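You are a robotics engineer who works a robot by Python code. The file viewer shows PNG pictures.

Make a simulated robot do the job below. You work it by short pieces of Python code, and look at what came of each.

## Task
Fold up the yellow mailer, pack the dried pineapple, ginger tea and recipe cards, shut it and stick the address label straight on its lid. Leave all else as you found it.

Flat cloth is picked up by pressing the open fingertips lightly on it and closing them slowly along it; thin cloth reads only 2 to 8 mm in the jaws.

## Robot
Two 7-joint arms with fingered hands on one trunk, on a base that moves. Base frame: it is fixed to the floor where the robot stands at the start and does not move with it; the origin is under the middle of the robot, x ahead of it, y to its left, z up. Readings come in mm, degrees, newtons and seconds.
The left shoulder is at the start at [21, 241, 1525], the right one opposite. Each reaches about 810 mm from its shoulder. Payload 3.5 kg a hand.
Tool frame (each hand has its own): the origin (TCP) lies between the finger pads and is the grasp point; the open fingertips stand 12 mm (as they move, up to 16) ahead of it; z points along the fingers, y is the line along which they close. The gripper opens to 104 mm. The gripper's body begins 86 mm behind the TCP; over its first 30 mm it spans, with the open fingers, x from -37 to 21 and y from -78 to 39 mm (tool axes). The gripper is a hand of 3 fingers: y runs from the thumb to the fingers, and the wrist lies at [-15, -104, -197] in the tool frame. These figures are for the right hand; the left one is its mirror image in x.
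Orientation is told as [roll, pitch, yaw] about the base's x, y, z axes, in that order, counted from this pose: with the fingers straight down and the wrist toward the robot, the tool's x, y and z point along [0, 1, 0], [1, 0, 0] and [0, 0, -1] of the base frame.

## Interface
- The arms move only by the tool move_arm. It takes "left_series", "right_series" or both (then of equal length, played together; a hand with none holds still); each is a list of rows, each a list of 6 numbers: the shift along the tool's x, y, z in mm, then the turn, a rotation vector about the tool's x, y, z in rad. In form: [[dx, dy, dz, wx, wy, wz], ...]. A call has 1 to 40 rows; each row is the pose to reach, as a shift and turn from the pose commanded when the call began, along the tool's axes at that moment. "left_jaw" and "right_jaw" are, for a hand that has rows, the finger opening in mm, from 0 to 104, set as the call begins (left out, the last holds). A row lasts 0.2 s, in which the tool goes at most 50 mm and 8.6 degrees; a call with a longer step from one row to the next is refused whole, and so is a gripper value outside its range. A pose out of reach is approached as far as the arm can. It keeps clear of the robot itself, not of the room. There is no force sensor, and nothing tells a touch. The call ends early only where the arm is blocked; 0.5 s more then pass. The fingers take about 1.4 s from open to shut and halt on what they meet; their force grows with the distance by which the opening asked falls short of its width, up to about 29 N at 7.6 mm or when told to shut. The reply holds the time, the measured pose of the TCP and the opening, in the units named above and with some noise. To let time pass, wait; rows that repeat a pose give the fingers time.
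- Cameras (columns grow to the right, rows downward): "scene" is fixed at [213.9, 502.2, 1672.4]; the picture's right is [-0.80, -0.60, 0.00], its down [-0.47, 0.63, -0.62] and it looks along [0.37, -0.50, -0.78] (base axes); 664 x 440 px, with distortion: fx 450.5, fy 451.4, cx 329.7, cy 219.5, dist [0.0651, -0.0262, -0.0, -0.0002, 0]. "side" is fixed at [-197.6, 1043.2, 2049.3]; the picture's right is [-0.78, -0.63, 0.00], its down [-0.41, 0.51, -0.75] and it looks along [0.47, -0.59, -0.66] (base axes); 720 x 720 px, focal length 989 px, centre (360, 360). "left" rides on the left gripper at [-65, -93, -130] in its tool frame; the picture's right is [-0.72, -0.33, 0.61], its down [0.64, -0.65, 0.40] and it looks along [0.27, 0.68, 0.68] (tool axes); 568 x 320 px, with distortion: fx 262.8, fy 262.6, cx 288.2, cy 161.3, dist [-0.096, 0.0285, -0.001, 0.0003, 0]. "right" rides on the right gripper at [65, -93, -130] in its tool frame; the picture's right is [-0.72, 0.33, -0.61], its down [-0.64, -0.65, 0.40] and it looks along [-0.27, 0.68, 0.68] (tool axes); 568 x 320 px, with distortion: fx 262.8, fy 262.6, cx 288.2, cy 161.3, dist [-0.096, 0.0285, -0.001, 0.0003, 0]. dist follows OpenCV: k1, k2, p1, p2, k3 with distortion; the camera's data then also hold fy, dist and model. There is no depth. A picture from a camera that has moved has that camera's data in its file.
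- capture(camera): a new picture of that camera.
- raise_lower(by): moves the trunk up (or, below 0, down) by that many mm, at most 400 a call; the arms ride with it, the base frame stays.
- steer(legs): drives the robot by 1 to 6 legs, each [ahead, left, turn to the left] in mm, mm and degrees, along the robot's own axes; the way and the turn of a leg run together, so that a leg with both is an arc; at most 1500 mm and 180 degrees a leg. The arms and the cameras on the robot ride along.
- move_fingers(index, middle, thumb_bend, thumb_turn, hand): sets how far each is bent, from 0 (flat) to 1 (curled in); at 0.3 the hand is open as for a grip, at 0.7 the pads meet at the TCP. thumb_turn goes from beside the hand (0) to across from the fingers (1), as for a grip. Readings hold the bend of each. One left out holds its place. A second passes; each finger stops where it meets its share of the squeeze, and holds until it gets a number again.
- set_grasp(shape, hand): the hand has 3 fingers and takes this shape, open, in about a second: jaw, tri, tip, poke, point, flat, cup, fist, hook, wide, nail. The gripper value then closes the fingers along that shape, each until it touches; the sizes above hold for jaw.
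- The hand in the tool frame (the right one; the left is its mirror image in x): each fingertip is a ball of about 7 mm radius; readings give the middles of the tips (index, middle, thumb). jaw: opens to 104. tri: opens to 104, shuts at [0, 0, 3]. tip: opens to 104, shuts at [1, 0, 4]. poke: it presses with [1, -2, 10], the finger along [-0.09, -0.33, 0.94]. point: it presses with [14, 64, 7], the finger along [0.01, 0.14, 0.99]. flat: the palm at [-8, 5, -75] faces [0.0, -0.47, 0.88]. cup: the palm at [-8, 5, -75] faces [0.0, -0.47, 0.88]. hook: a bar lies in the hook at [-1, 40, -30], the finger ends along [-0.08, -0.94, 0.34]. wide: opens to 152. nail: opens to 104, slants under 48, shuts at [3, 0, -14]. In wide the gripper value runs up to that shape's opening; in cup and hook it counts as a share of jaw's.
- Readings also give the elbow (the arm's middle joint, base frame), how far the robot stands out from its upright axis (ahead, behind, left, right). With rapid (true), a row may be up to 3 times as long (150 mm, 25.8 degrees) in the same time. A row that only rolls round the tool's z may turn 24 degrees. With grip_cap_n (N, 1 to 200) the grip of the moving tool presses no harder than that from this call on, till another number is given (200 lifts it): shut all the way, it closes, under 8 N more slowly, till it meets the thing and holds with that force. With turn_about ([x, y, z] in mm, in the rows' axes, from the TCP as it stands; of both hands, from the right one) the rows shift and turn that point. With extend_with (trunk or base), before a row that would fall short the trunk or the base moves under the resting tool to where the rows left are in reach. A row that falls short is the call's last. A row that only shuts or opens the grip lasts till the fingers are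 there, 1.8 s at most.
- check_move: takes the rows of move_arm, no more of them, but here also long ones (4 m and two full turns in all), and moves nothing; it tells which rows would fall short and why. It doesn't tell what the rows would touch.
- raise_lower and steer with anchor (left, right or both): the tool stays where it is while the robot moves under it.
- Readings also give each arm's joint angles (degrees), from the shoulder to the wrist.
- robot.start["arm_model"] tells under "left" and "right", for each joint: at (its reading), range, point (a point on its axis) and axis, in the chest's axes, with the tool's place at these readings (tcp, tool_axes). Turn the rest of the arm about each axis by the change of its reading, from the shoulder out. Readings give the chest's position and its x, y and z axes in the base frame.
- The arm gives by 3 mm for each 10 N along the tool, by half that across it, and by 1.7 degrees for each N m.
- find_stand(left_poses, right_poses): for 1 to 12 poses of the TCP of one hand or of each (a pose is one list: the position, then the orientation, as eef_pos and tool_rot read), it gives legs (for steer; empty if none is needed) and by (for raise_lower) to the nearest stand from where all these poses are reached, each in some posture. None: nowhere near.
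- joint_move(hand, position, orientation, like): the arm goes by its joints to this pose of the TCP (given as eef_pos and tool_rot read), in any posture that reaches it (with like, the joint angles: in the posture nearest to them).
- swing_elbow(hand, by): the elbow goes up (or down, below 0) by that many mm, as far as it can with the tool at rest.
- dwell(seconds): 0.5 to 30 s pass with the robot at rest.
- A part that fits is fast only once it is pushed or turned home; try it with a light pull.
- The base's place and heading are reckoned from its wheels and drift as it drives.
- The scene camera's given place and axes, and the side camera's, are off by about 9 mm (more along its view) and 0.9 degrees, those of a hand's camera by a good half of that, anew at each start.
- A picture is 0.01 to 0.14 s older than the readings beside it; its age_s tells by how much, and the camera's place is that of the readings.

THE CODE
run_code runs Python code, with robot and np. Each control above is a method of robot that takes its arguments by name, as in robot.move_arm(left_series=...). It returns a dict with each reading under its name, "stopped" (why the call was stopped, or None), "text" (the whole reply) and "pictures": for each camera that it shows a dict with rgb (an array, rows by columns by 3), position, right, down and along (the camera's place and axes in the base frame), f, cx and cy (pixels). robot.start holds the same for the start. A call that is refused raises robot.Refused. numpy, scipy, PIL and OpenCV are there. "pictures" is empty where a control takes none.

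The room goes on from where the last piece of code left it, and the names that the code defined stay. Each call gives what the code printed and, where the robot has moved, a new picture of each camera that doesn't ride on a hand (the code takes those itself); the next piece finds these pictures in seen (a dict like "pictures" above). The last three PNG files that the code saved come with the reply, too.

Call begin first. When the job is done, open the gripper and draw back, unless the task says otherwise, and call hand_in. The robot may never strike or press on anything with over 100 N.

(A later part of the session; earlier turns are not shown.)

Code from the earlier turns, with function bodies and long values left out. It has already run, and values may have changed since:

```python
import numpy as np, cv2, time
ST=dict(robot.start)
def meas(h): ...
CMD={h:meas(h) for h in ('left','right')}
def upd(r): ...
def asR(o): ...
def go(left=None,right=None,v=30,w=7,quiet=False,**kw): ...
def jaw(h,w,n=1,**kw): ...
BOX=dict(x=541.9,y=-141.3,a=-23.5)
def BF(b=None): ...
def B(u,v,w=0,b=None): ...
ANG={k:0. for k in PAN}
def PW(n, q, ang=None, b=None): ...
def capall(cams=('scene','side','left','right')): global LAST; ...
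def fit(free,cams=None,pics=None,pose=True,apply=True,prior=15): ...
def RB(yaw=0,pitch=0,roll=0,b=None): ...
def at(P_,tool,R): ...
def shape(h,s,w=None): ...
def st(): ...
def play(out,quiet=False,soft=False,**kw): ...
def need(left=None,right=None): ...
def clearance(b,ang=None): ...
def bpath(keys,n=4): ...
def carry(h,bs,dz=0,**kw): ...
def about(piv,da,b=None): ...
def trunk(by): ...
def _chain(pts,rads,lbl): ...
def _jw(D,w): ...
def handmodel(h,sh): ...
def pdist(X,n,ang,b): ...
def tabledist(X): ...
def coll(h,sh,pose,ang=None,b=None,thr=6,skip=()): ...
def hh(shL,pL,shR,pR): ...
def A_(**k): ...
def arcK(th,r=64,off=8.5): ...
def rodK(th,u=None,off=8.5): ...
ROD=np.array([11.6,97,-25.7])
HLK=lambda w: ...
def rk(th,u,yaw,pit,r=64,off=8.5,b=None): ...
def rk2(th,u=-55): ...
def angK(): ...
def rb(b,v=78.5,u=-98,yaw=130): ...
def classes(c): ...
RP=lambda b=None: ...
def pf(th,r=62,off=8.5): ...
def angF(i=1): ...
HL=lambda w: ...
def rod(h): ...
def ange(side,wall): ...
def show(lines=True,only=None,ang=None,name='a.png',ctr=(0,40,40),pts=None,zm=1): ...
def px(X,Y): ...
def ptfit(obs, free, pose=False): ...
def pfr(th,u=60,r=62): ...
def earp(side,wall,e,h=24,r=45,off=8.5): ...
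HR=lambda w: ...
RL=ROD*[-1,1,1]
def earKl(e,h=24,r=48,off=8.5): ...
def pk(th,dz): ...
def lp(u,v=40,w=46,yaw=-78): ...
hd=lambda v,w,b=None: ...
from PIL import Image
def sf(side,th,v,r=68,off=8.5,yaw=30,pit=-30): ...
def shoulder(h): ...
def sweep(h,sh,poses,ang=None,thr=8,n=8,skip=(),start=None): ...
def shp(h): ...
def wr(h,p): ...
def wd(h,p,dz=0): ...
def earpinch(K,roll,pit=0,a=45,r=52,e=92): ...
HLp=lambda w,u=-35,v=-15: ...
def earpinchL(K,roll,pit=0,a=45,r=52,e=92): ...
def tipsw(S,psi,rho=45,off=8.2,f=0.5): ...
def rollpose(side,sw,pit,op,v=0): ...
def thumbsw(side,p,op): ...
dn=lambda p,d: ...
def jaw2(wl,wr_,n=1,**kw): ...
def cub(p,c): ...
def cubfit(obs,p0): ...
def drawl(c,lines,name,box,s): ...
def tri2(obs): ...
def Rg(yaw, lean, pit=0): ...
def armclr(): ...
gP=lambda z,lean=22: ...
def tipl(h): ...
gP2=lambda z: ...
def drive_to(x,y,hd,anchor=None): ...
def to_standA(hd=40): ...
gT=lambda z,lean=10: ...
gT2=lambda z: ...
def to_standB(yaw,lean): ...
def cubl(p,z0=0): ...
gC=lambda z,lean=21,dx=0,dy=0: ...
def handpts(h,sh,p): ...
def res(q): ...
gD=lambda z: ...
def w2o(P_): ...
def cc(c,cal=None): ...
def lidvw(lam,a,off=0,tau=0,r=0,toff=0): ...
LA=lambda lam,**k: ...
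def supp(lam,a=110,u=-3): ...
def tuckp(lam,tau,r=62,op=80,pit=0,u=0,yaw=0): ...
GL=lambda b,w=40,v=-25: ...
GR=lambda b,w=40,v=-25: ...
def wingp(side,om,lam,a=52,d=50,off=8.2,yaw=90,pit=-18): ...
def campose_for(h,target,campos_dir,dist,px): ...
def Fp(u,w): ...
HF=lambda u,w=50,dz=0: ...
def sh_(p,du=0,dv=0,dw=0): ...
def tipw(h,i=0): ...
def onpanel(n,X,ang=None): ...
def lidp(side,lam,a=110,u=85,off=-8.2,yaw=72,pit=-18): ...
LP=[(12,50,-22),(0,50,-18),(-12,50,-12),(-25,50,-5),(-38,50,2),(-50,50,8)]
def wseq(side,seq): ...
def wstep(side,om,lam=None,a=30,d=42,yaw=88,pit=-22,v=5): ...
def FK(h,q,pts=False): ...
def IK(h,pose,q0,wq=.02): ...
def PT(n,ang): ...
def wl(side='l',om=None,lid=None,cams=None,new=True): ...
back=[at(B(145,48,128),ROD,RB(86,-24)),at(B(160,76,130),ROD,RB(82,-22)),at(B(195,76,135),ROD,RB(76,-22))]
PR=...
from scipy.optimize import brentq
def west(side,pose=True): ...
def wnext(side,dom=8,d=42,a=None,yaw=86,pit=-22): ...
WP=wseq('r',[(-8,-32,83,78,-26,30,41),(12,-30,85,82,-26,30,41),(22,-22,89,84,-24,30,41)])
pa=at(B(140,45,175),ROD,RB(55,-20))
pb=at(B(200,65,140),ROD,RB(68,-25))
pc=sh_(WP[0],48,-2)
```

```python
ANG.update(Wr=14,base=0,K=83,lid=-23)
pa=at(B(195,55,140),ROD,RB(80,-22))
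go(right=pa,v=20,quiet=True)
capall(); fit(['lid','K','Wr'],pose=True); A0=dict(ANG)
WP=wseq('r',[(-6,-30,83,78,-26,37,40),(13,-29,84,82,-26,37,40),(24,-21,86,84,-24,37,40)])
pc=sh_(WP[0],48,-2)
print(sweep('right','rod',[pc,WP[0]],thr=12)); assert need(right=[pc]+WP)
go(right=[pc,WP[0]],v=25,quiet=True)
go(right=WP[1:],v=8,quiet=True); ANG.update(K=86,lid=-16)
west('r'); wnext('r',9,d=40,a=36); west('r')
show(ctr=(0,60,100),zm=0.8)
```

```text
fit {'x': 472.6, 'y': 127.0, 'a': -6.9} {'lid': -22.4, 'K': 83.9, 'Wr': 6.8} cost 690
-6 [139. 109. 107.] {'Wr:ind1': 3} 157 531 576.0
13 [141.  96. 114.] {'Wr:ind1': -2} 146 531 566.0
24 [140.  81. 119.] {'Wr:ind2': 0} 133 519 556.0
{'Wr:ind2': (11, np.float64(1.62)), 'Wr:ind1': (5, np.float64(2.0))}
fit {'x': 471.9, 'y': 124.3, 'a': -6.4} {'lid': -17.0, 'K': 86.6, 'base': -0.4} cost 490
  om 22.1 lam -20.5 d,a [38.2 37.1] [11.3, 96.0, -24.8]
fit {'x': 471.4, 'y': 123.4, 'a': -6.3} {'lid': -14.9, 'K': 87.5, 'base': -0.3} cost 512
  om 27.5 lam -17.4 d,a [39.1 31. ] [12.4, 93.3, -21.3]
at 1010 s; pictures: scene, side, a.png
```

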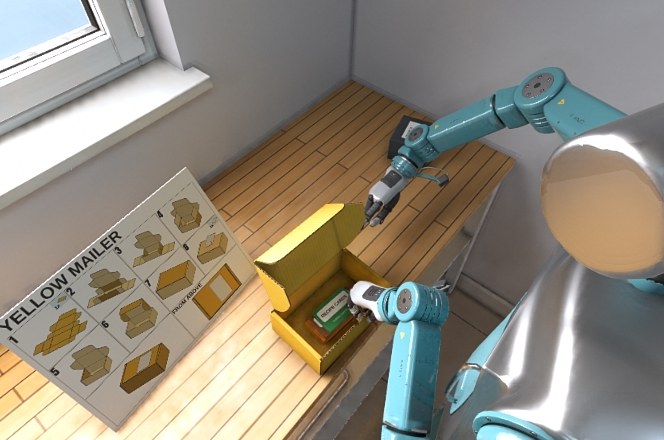

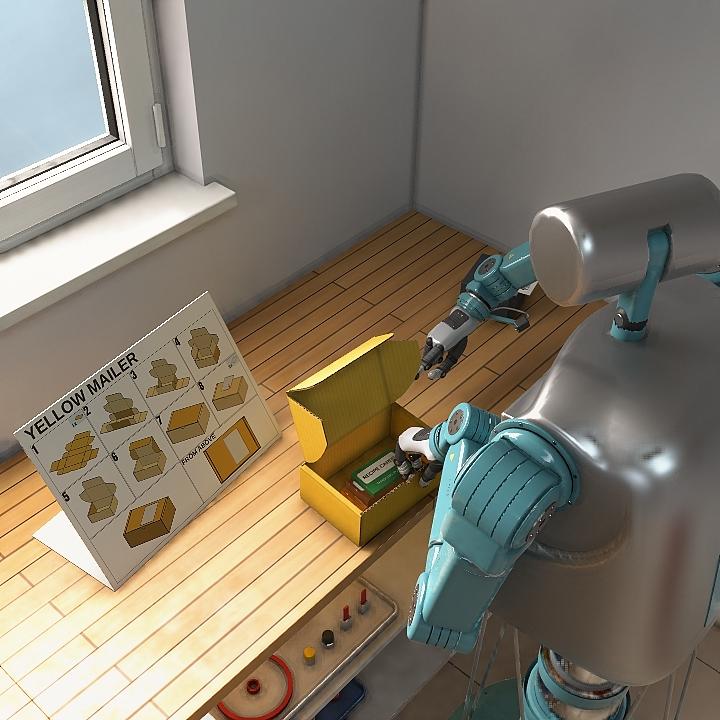

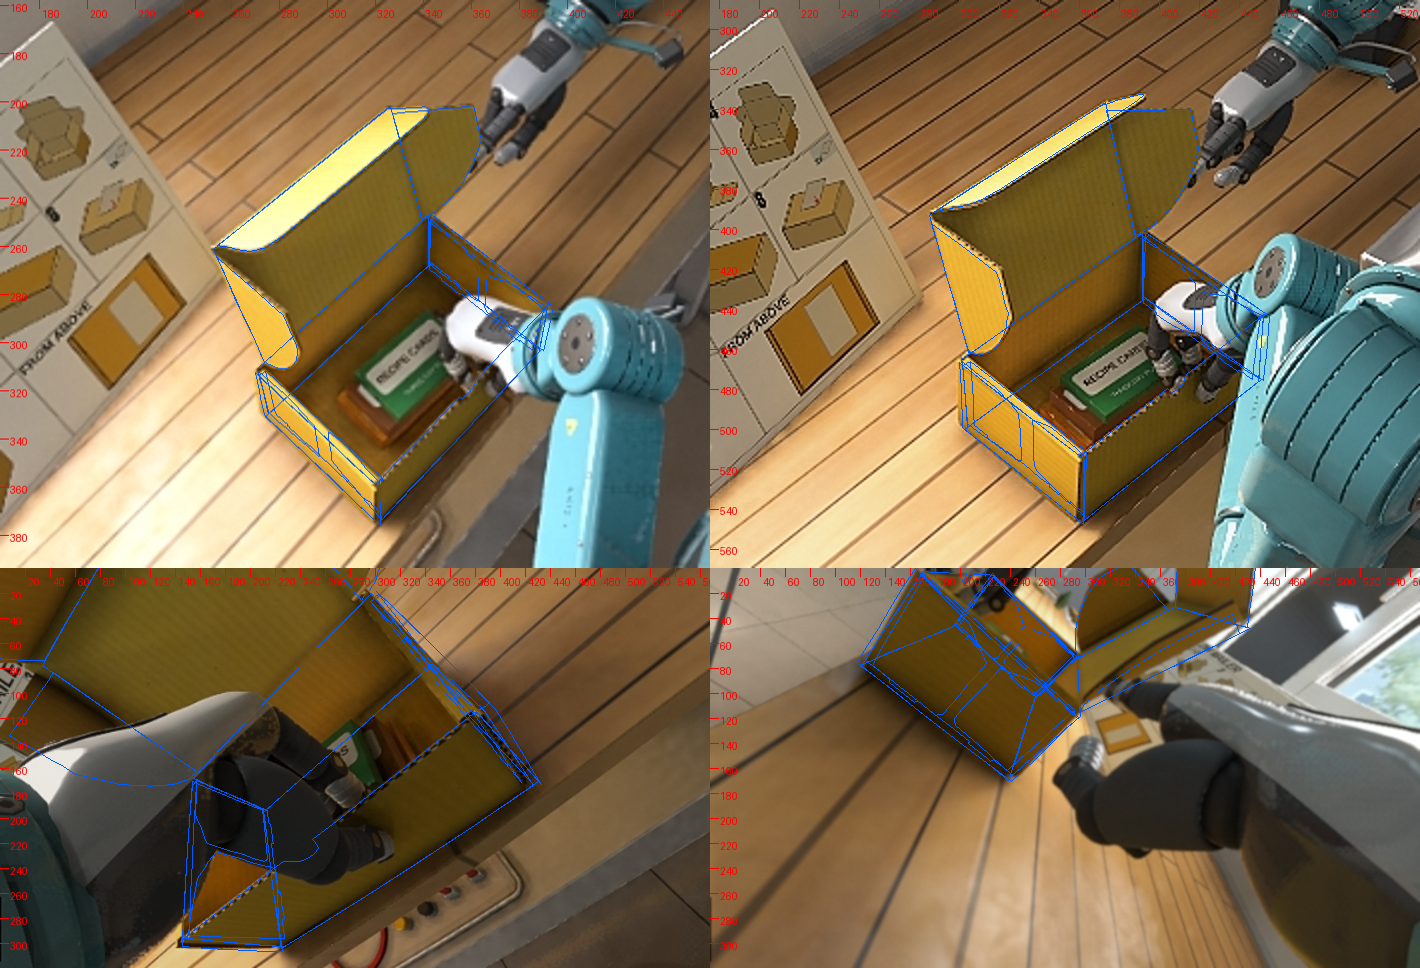

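```python
wnext('r',9,d=40,a=39); d,a=west('r')
if 28<a<50 and 30<d<46:
    wnext('r',9,d=41,a=42,pit=-24); d,a=west('r')
show(ctr=(0,60,100),zm=0.8)
```

```text
fit {'x': 471.1, 'y': 122.2, 'a': -4.7} {'lid': -2.8, 'K': 84.9, 'base': 1.5} cost 799
  om 44.5 lam -7.9 d,a [39.8 48.8] [20.1, 101.9, -31.9]
fit {'x': 471.0, 'y': 123.6, 'a': -4.9} {'lid': 4.2, 'K': 84.6, 'base': 1.8} cost 557
  om 38.9 lam -1.1 d,a [34.9 43.8] [15.5, 101.8, -31.0]
at 1013 s; pictures: scene, side, a.png
```

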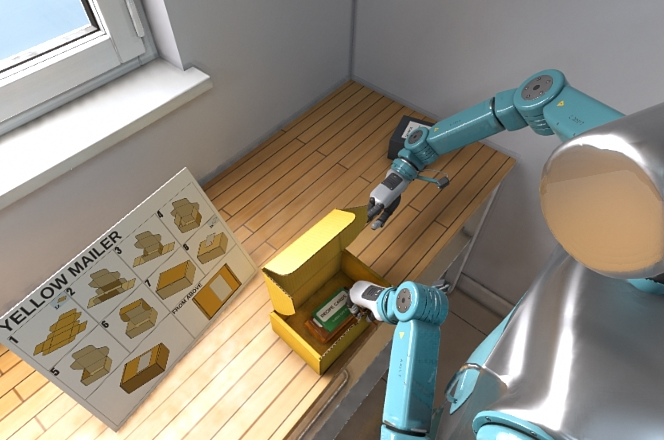

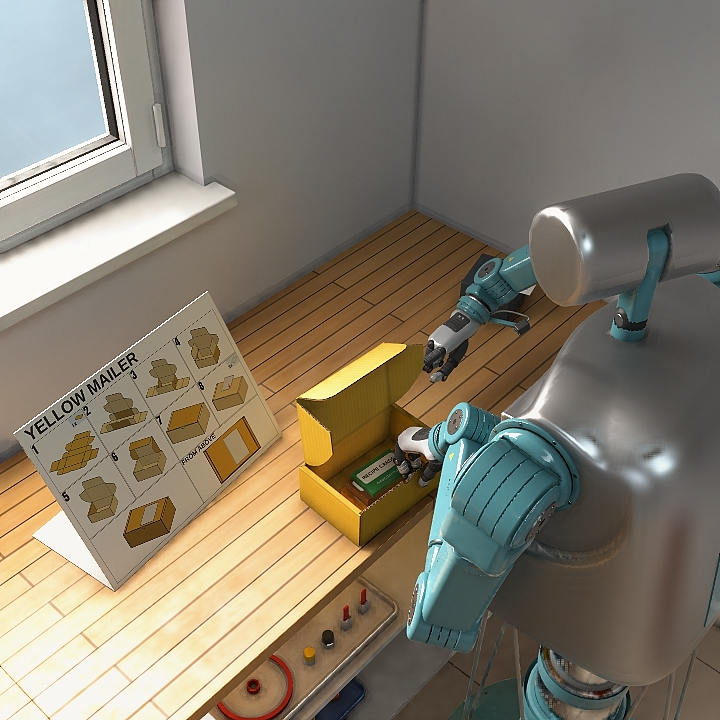

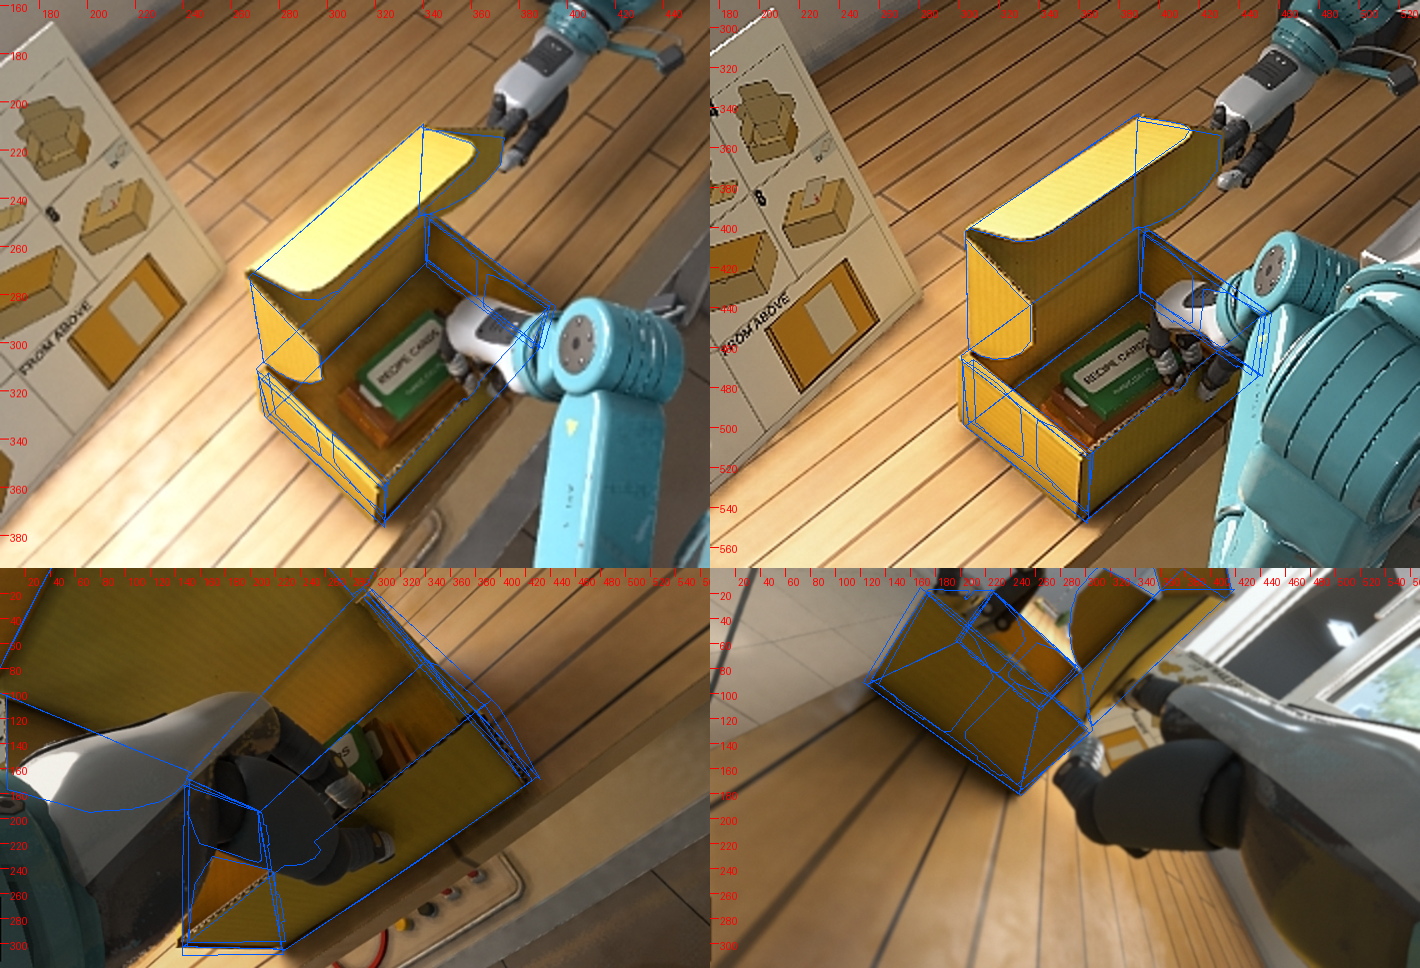

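```python
upd(robot.dwell(seconds=0.5)); capall()
BOX.update(x=471.9,y=124.3,a=-6.4); ANG.update(Wr=30,K=89,lid=-2,base=1)
fit(['lid','K','base','Wr'],pose=True)
show(ctr=(60,60,120),zm=1.2)
X,r_,l_=handpts('right','rod',meas('right'))
for x,r,l in zip(X,r_,l_):
    if l.startswith('ind'):
        q=onpanel('Wr',x); print(l,np.round([q[0]-100,q[1]-151.5,q[2]+r+1.5],1))
print(ST['right_fingertips'][0],onpanel('Wr',tipw('right')))
im=Image.fromarray(LAST['right']['rgb']).crop((270,0,430,150)).resize((1120,1050),Image.BICUBIC); im.save('b.png')
```

```text
fit {'x': 472.6, 'y': 126.6, 'a': -7.1} {'lid': -8.7, 'K': 90.5, 'base': 0.8, 'Wr': 13.1} cost 534
ind0 [116.1  63.   -0.9]
ind0 [ 1.111e+02  6.160e+01 -1.000e-01]
ind0 [106.   60.2   0.8]
ind0 [100.9  58.8   1.6]
ind0 [95.8 57.4  2.4]
ind0 [90.8 56.   3.3]
ind0 [85.7 54.6  4.1]
ind0 [80.6 53.2  4.9]
ind0 [75.6 51.8  5.8]
ind1 [75.6 51.8  4.8]
ind1 [69.8 49.7  5.7]
ind1 [64.  47.7  6.6]
ind1 [58.2 45.7  7.5]
ind1 [52.5 43.6  8.4]
ind2 [52.5 43.6  7.9]
ind2 [46.9 41.6  8.7]
ind2 [41.3 39.5  9.6]
ind2 [35.7 37.5 10.4]
indT [35.7 37.5 10.4]
[2.6, 102.7, -34.6] [132.62650297 200.69041881  -5.66368481]
at 1015 s; pictures: scene, side, a.png, b.png
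```

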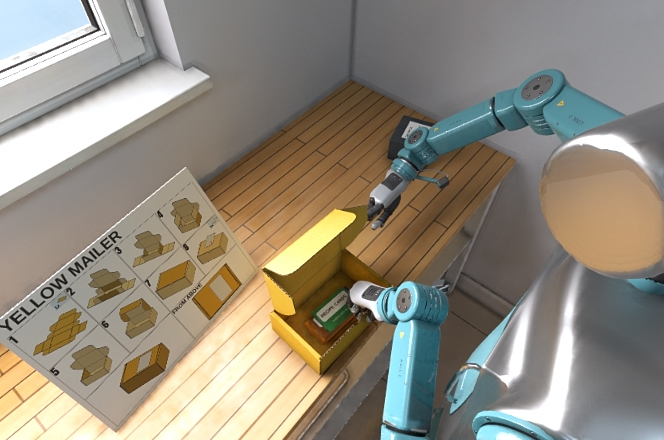

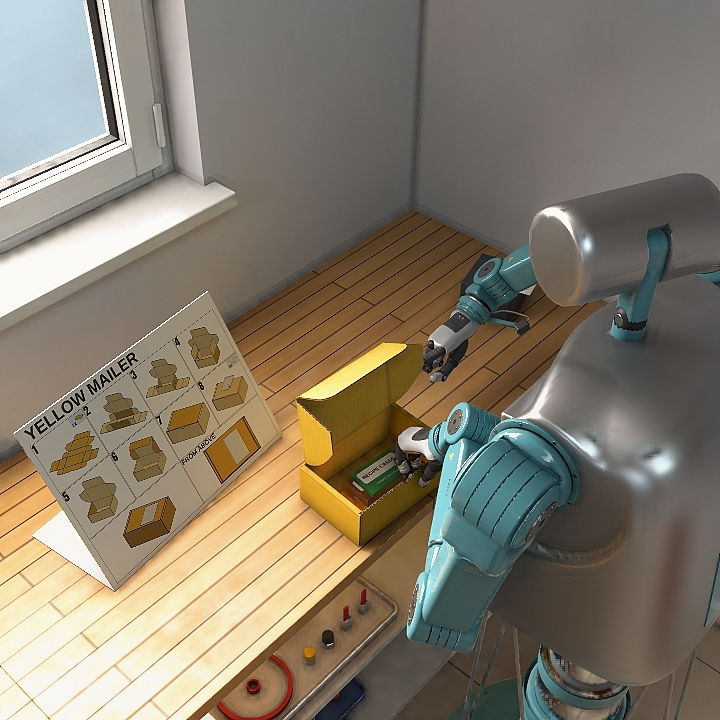

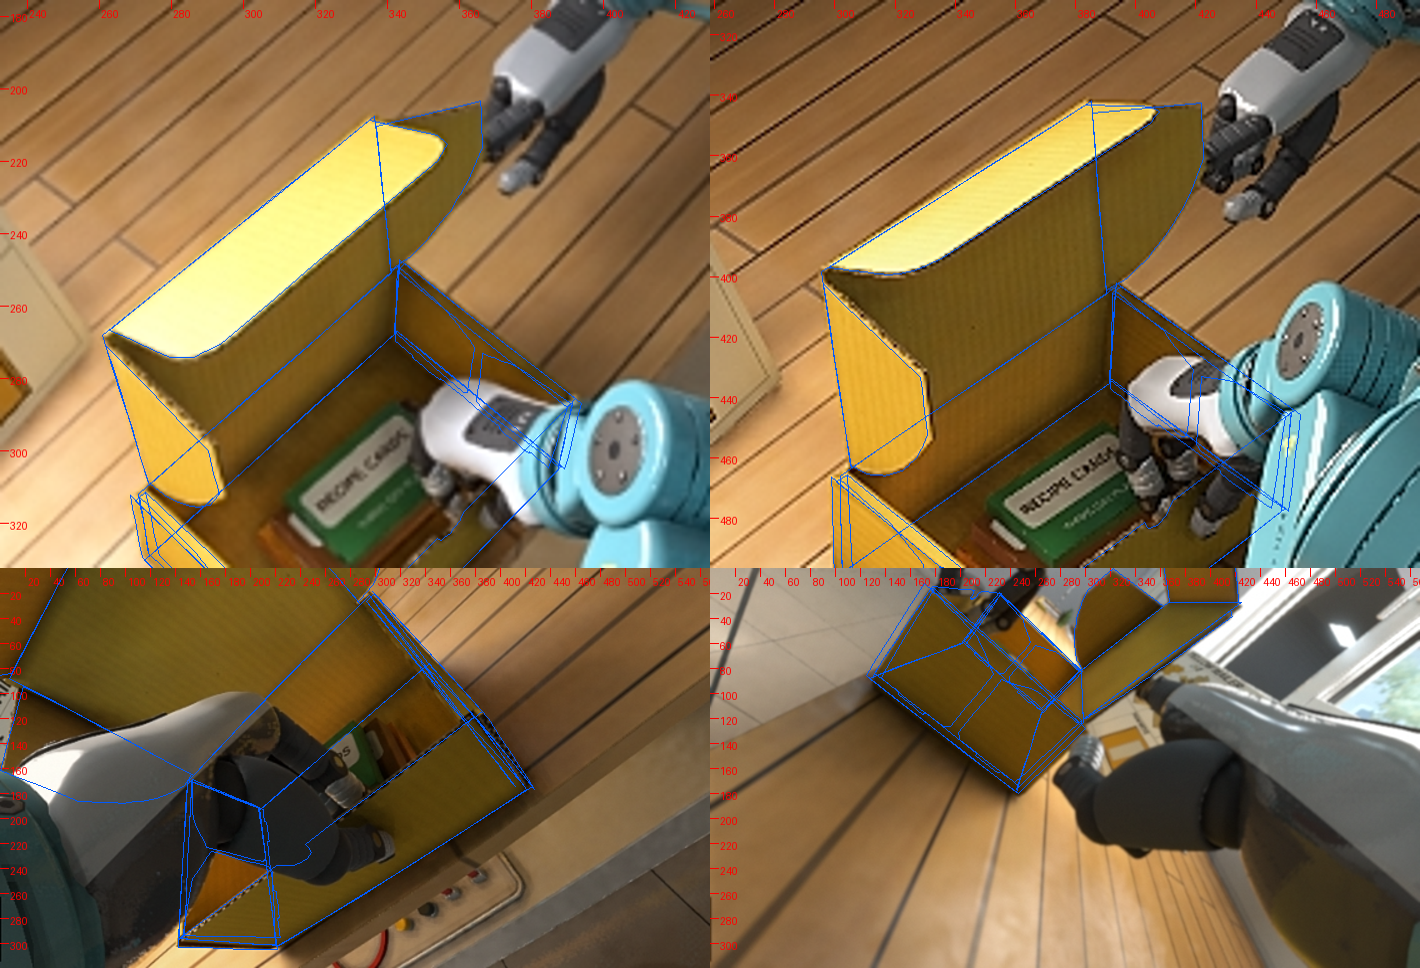

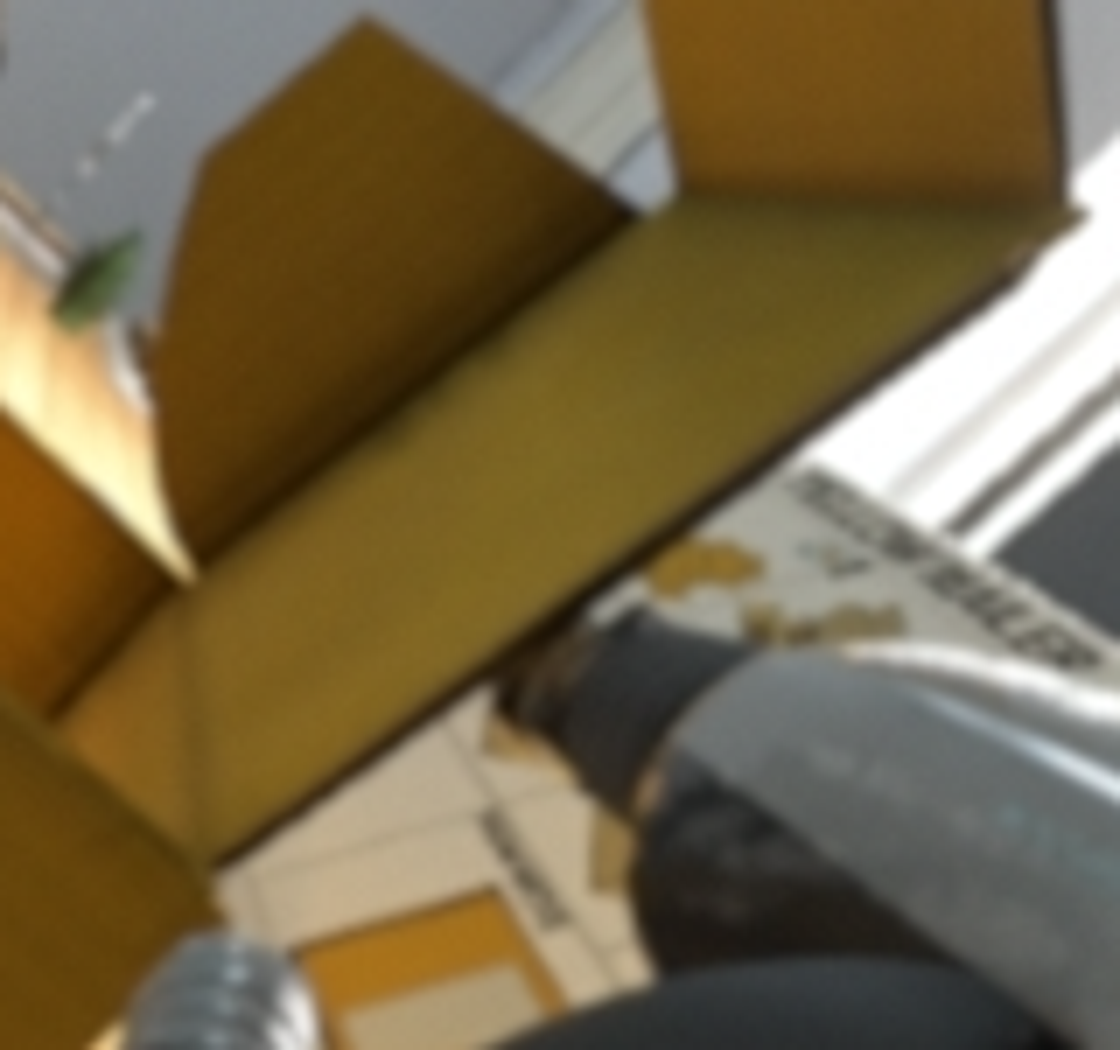

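```python
go(right=[sh_(CMD['right'],8,25),sh_(CMD['right'],75,35,15)],v=14,quiet=True)
shape('right','jaw',50)
capall(); ANG.update(base=0,Wr=13,lid=-14,K=88); fit(['lid','K','Wr'],pose=True); show(ctr=(0,60,100),zm=0.8); A0=dict(ANG)
def wgrip(om,lam,psi,K=89,a=54,d=48,lean=20,back=0):
    ang=dict(ANG,K=K,lid=lam-(K-90),Wr=om,base=0)
    P_=PW('Wr',np.array([[100+d,151.5+a,0]]),ang)[0]
    o,M=BF(None); Rl,_=PT('lid',ang); Rl=M@Rl   # columns: u, a, inner normal
    ps=np.radians(psi); out=Rl@np.array([np.cos(ps),0,np.sin(ps)]); n=Rl@np.array([np.sin(ps),0,-np.cos(ps)]); up_=Rl[:,1]
    z=-out*np.cos(np.radians(lean))-up_*np.sin(np.radians(lean)); R=np.stack([np.cross(n,z),n,z],1)
    return at(P_-z*back,np.array([0,0,3.5]),R)
lam0=ANG['lid']+ANG['K']-90
G0=wgrip(13,lam0,15,K=ANG['K']); Gp=wgrip(13,lam0,15,K=ANG['K'],back=65)
print(np.linalg.det(G0[1]),sweep('right',50,[Gp,G0],thr=15,n=12),need(right=[Gp,G0]))
GS=[]
for om,psi in((25,22),(40,30),(55,36),(70,42),(78,46)):
    g=wgrip(om,-14,psi); GS.append(g); print(om,coll('right',3,g,dict(ANG,K=89,lid=-13,Wr=om),thr=10),hh(2,CMD['left'],3,g),round(wd('right',g)))
print(need(right=[Gp,G0]+GS))
```

```text
right jaw [0.5, 0.51, 0.51, 1.0] [[6.0, 32.7, 4.6], [-11.2, 32.4, 3.8], [-0.7, -33.5, 3.2]]
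fit {'x': 471.6, 'y': 126.7, 'a': -6.9} {'lid': -8.9, 'K': 87.9, 'Wr': 11.7} cost 412
0.9999999999999993 {} True
25 {'Wr:ind2': -2, 'Wr:mid2': -1, 'Wr:thu2': -1} (116, 'ind0', 'thu2') 347
40 {'Wr:ind2': -2, 'Wr:mid2': -1, 'Wr:thu2': -1} (87, 'camT', 'wristT') 323
55 {'Wr:ind2': -3, 'Wr:mid2': -1, 'Wr:thu2': -1} (58, 'camT', 'wristT') 310
70 {'Wr:ind2': -4, 'Wr:mid2': -1, 'Wr:thu1': -2} (30, 'camT', 'wristT') 305
78 {'Wr:ind2': -4, 'Wr:mid2': -1, 'Wr:thu1': -4} (14, 'camT', 'wristT') 306
True
at 1019 s; pictures: scene, side, a.png
```

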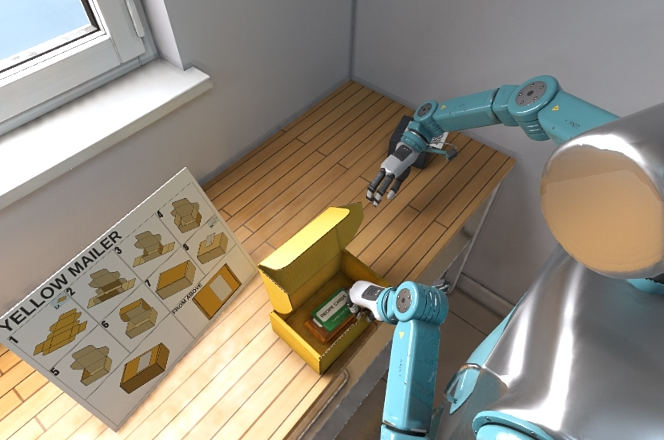

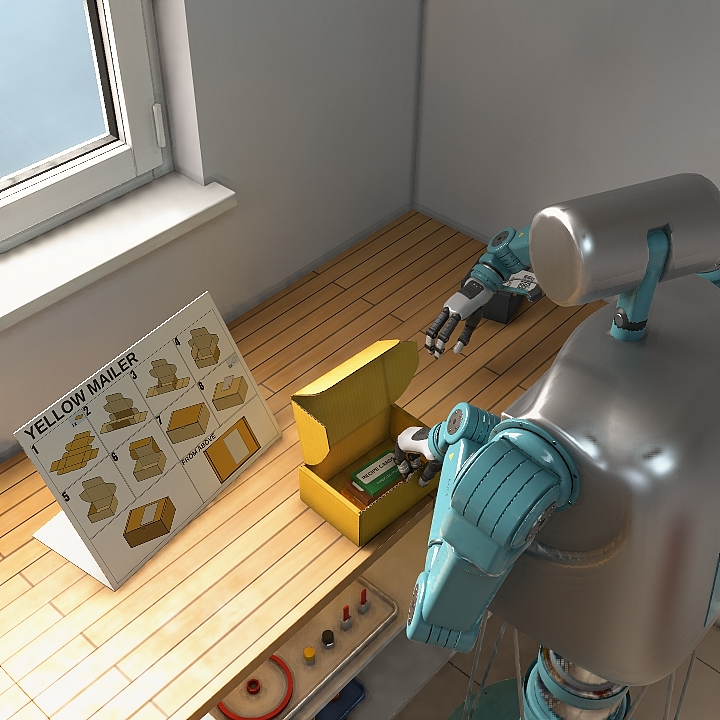

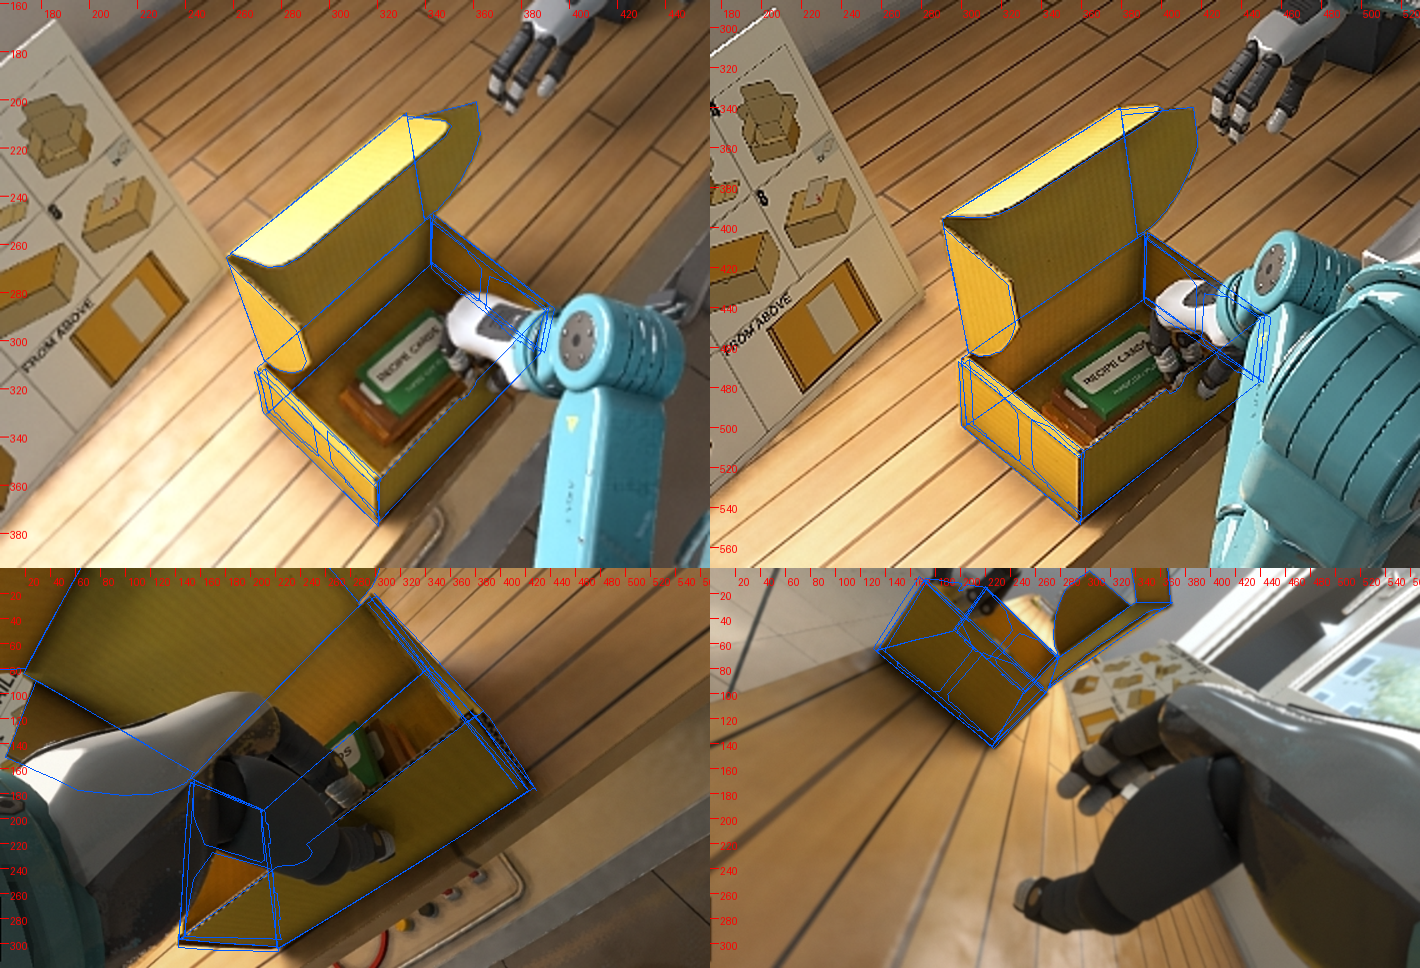

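```python
print(ST['clock'], ST['right_eef_pos'], np.round(CMD['right'][0]), ST['right_shape'])
assert need(right=[Gp,G0])
go(right=Gp,v=25,w=7)
capall(); fit(['lid','K','Wr'],pose=True); show(ctr=(60,60,110),zm=0.9); print(armclr(),ST['right_joint angles'])
```

```text
1018.9 [543.5, -173.4, 839.0] [ 544. -173.  839.] jaw
right [508.1 -87.9 924.8] [ 67.1  10.7 -22.2] err [ 1.2  0.1 -1.2] [ 0.   0.1 -0. ] w 49.9
fit {'x': 472.0, 'y': 126.8, 'a': -6.7} {'lid': -13.3, 'K': 90.2, 'Wr': 12.3} cost 457
{'elbow': [182.0, -386.0, 1155.0], 'disp': 256, 'box': 255, 'wall': 213} [63.8, 72.0, -98.9, 114.5, 134.5, 16.4, 19.8]
at 1023 s; pictures: scene, side, a.png
```

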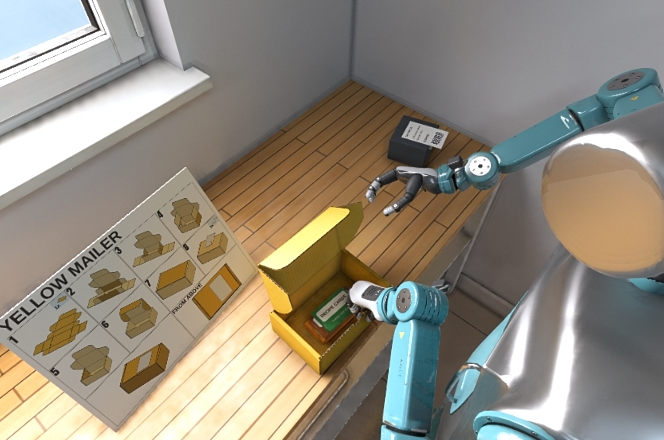

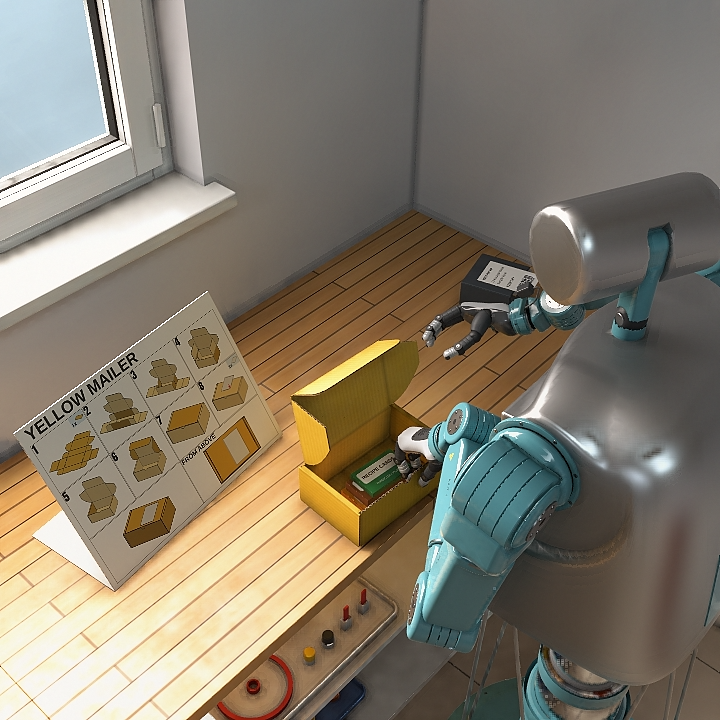

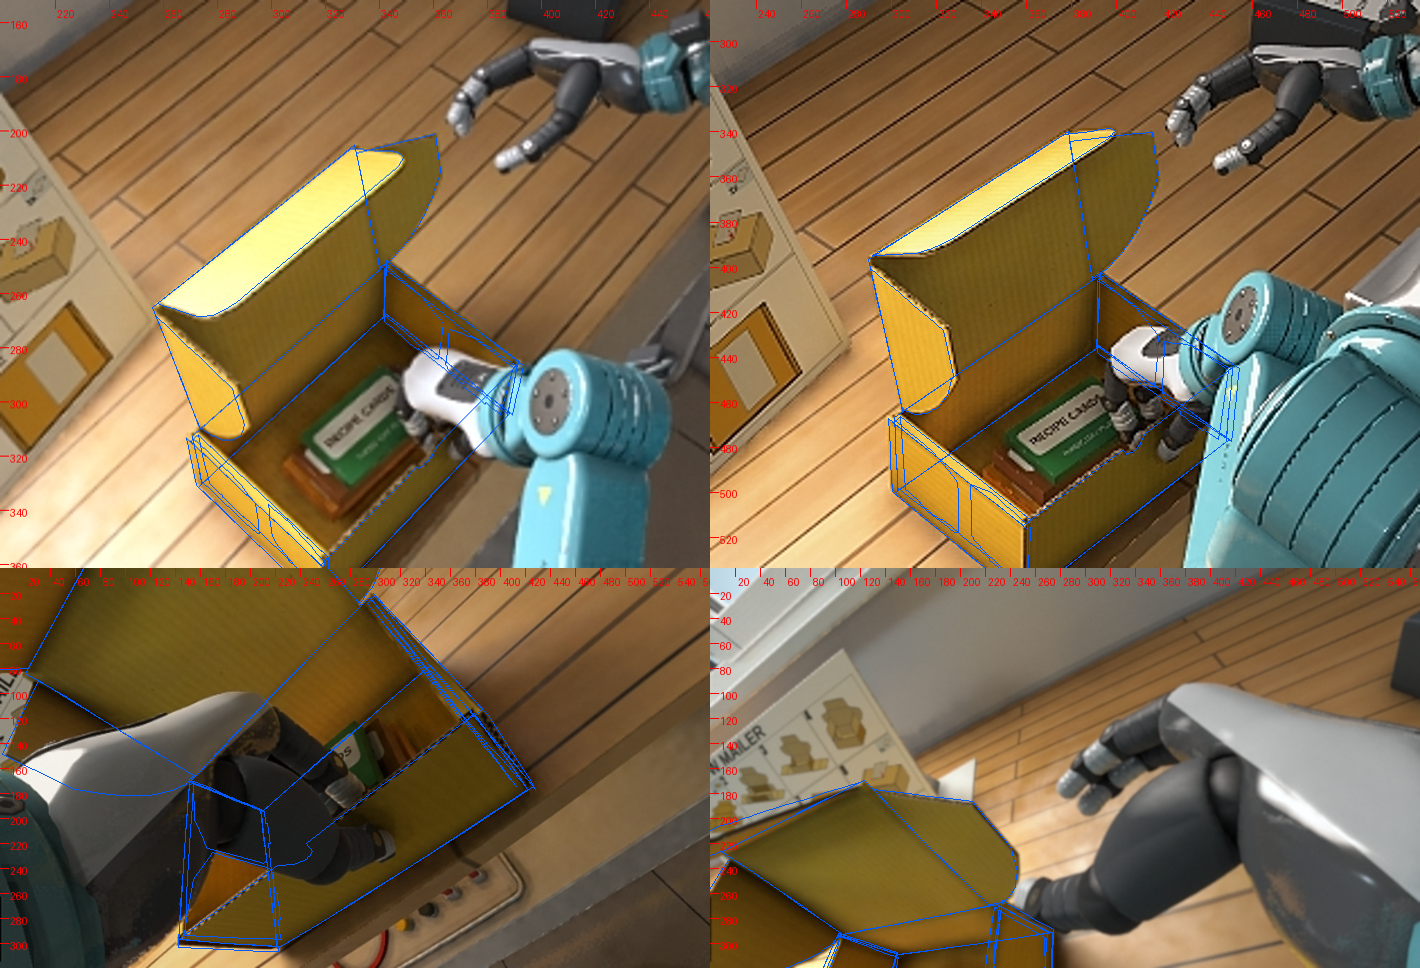

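```python
lam0=ANG['lid']+ANG['K']-90
G0=wgrip(12.3,lam0,15,K=ANG['K'])
go(right=G0,v=15)
jaw('right',0,grip_cap_n=12); print(ST['right_fingertips'])
GS=[wgrip(om,-13,psi,K=90) for om,psi in((25,22),(40,30),(55,36),(70,41))]
go(right=GS[:2],v=4,w=3)
capall(); ANG.update(Wr=38); fit(['lid','K','Wr','base'],pose=True); show(ctr=(60,60,110),zm=0.9); print(ST['right_fingertips'],onpanel('Wr',tipw('right',2)))
```

```text
right [525.9 -31.  900. ] [ 66.7  12.8 -22. ] err [ 0.3 -0.4 -1.1] [0.2 0.1 0. ] w 49.9
[[6.0, 4.4, 3.5], [-11.1, 5.2, 3.0], [0.1, -9.1, 2.7]]
right [507.6 -21.3 904.9] [ 63.2  11.2 -37.6] err [ 1.4 -3.5 -1. ] [-0.2  0.1 -0.2] w 0.1
fit {'x': 471.2, 'y': 127.6, 'a': -6.5} {'lid': -5.1, 'K': 86.7, 'Wr': 35.6, 'base': 1.9} cost 390
[[6.6, 3.0, 4.0], [-11.0, 4.9, 3.8], [0.1, -9.1, 2.7]] [148.57635667 204.33146811   4.22072126]
at 1028 s; pictures: scene, side, a.png
```

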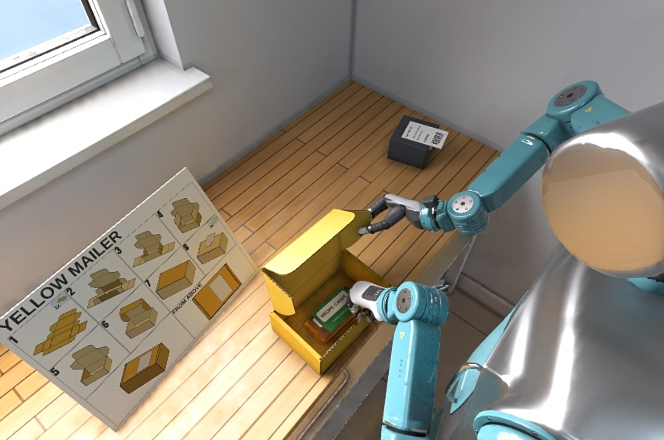

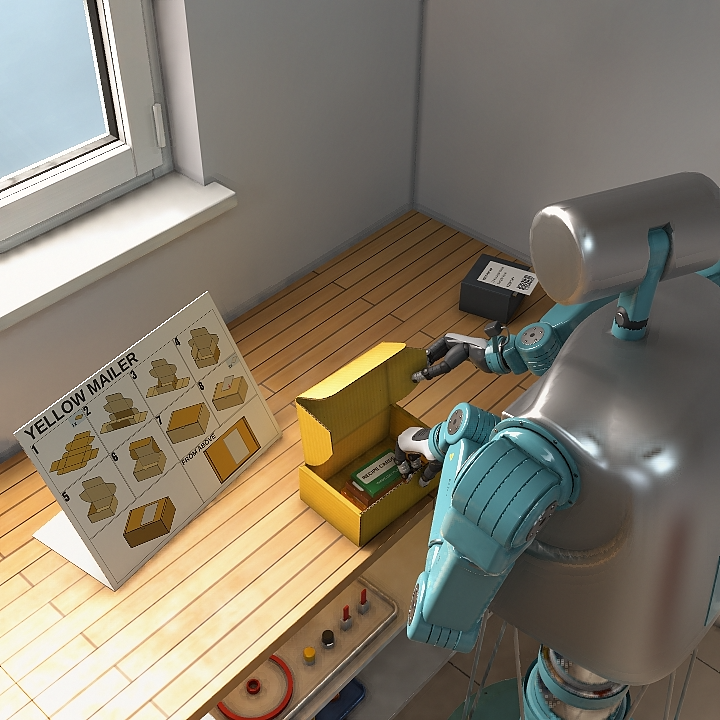

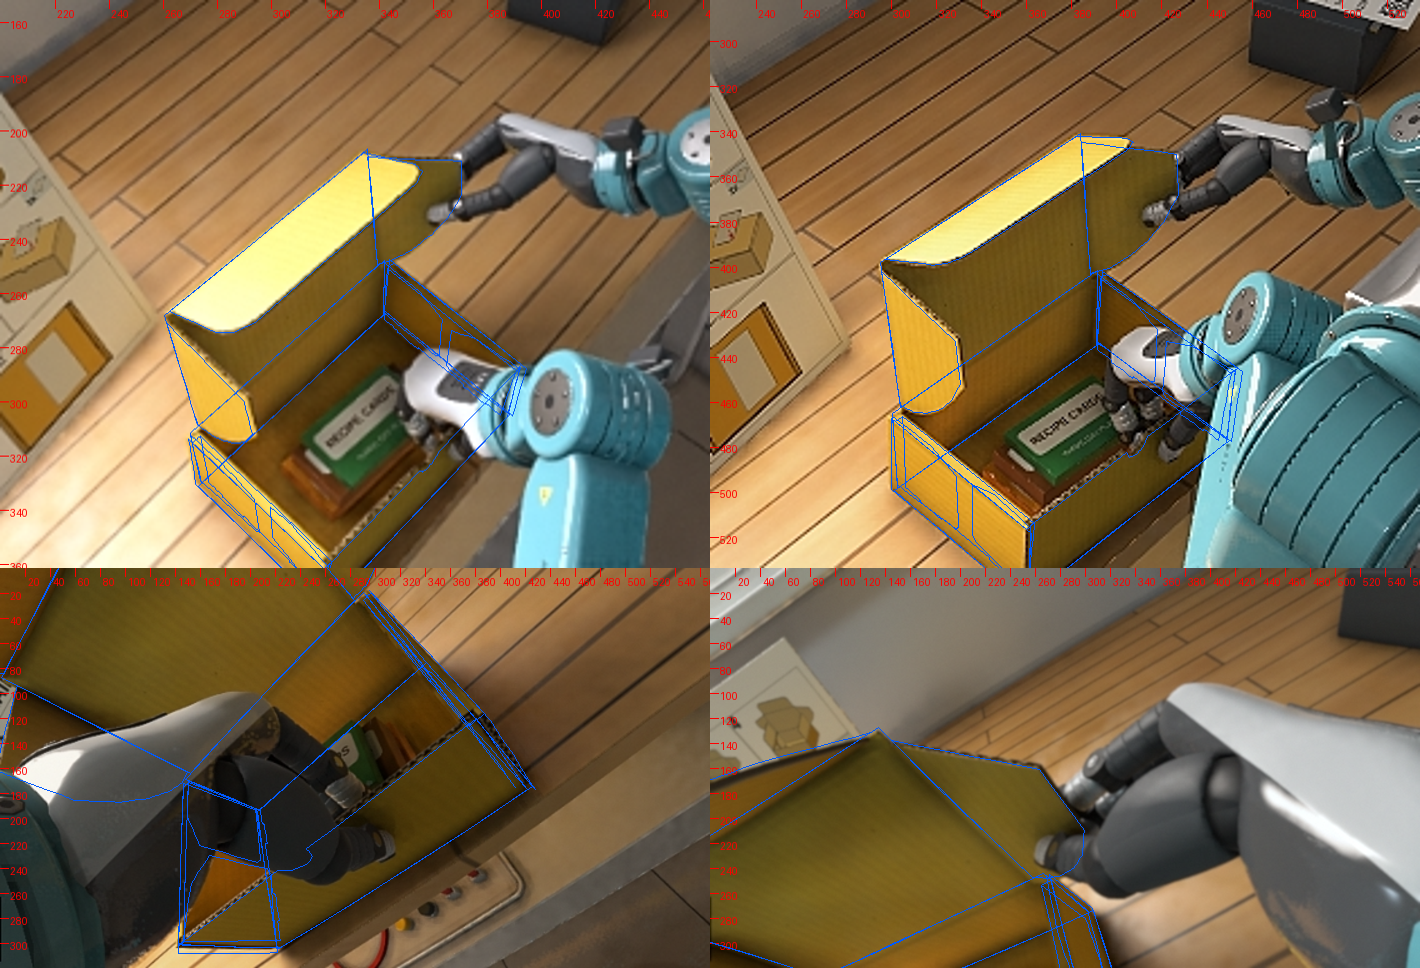

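```python
GS=[wgrip(om,-11,psi,K=90) for om,psi in((52,35),(64,39),(77,42))]
print([hh(2,CMD['left'],3,g) for g in GS])
go(right=GS,v=4,w=3)
capall(); ANG.update(Wr=70); fit(['lid','K','Wr','base'],pose=True); show(ctr=(60,60,110),zm=0.9); print(ST['right_fingertips'],onpanel('Wr',tipw('right',2)))
```

```text
[(57, 'camT', 'wristT'), (36, 'camT', 'wristT'), (18, 'camT', 'wristT')]
right [491.6   7.7 907.9] [ 62.1   8.  -49.8] err [ 0.9 -3.7 -0.4] [-0.4  0.3 -0.7] w 0.1
fit {'x': 471.2, 'y': 131.9, 'a': -3.7} {'lid': -5.8, 'K': 88.5, 'Wr': 66.3, 'base': 2.8} cost 454
[[5.4, 4.4, 4.1], [-10.8, 3.4, 2.6], [-0.2, -10.6, 3.8]] [150.02375212 203.60217949   8.15746704]
at 1031 s; pictures: scene, side, a.png
```

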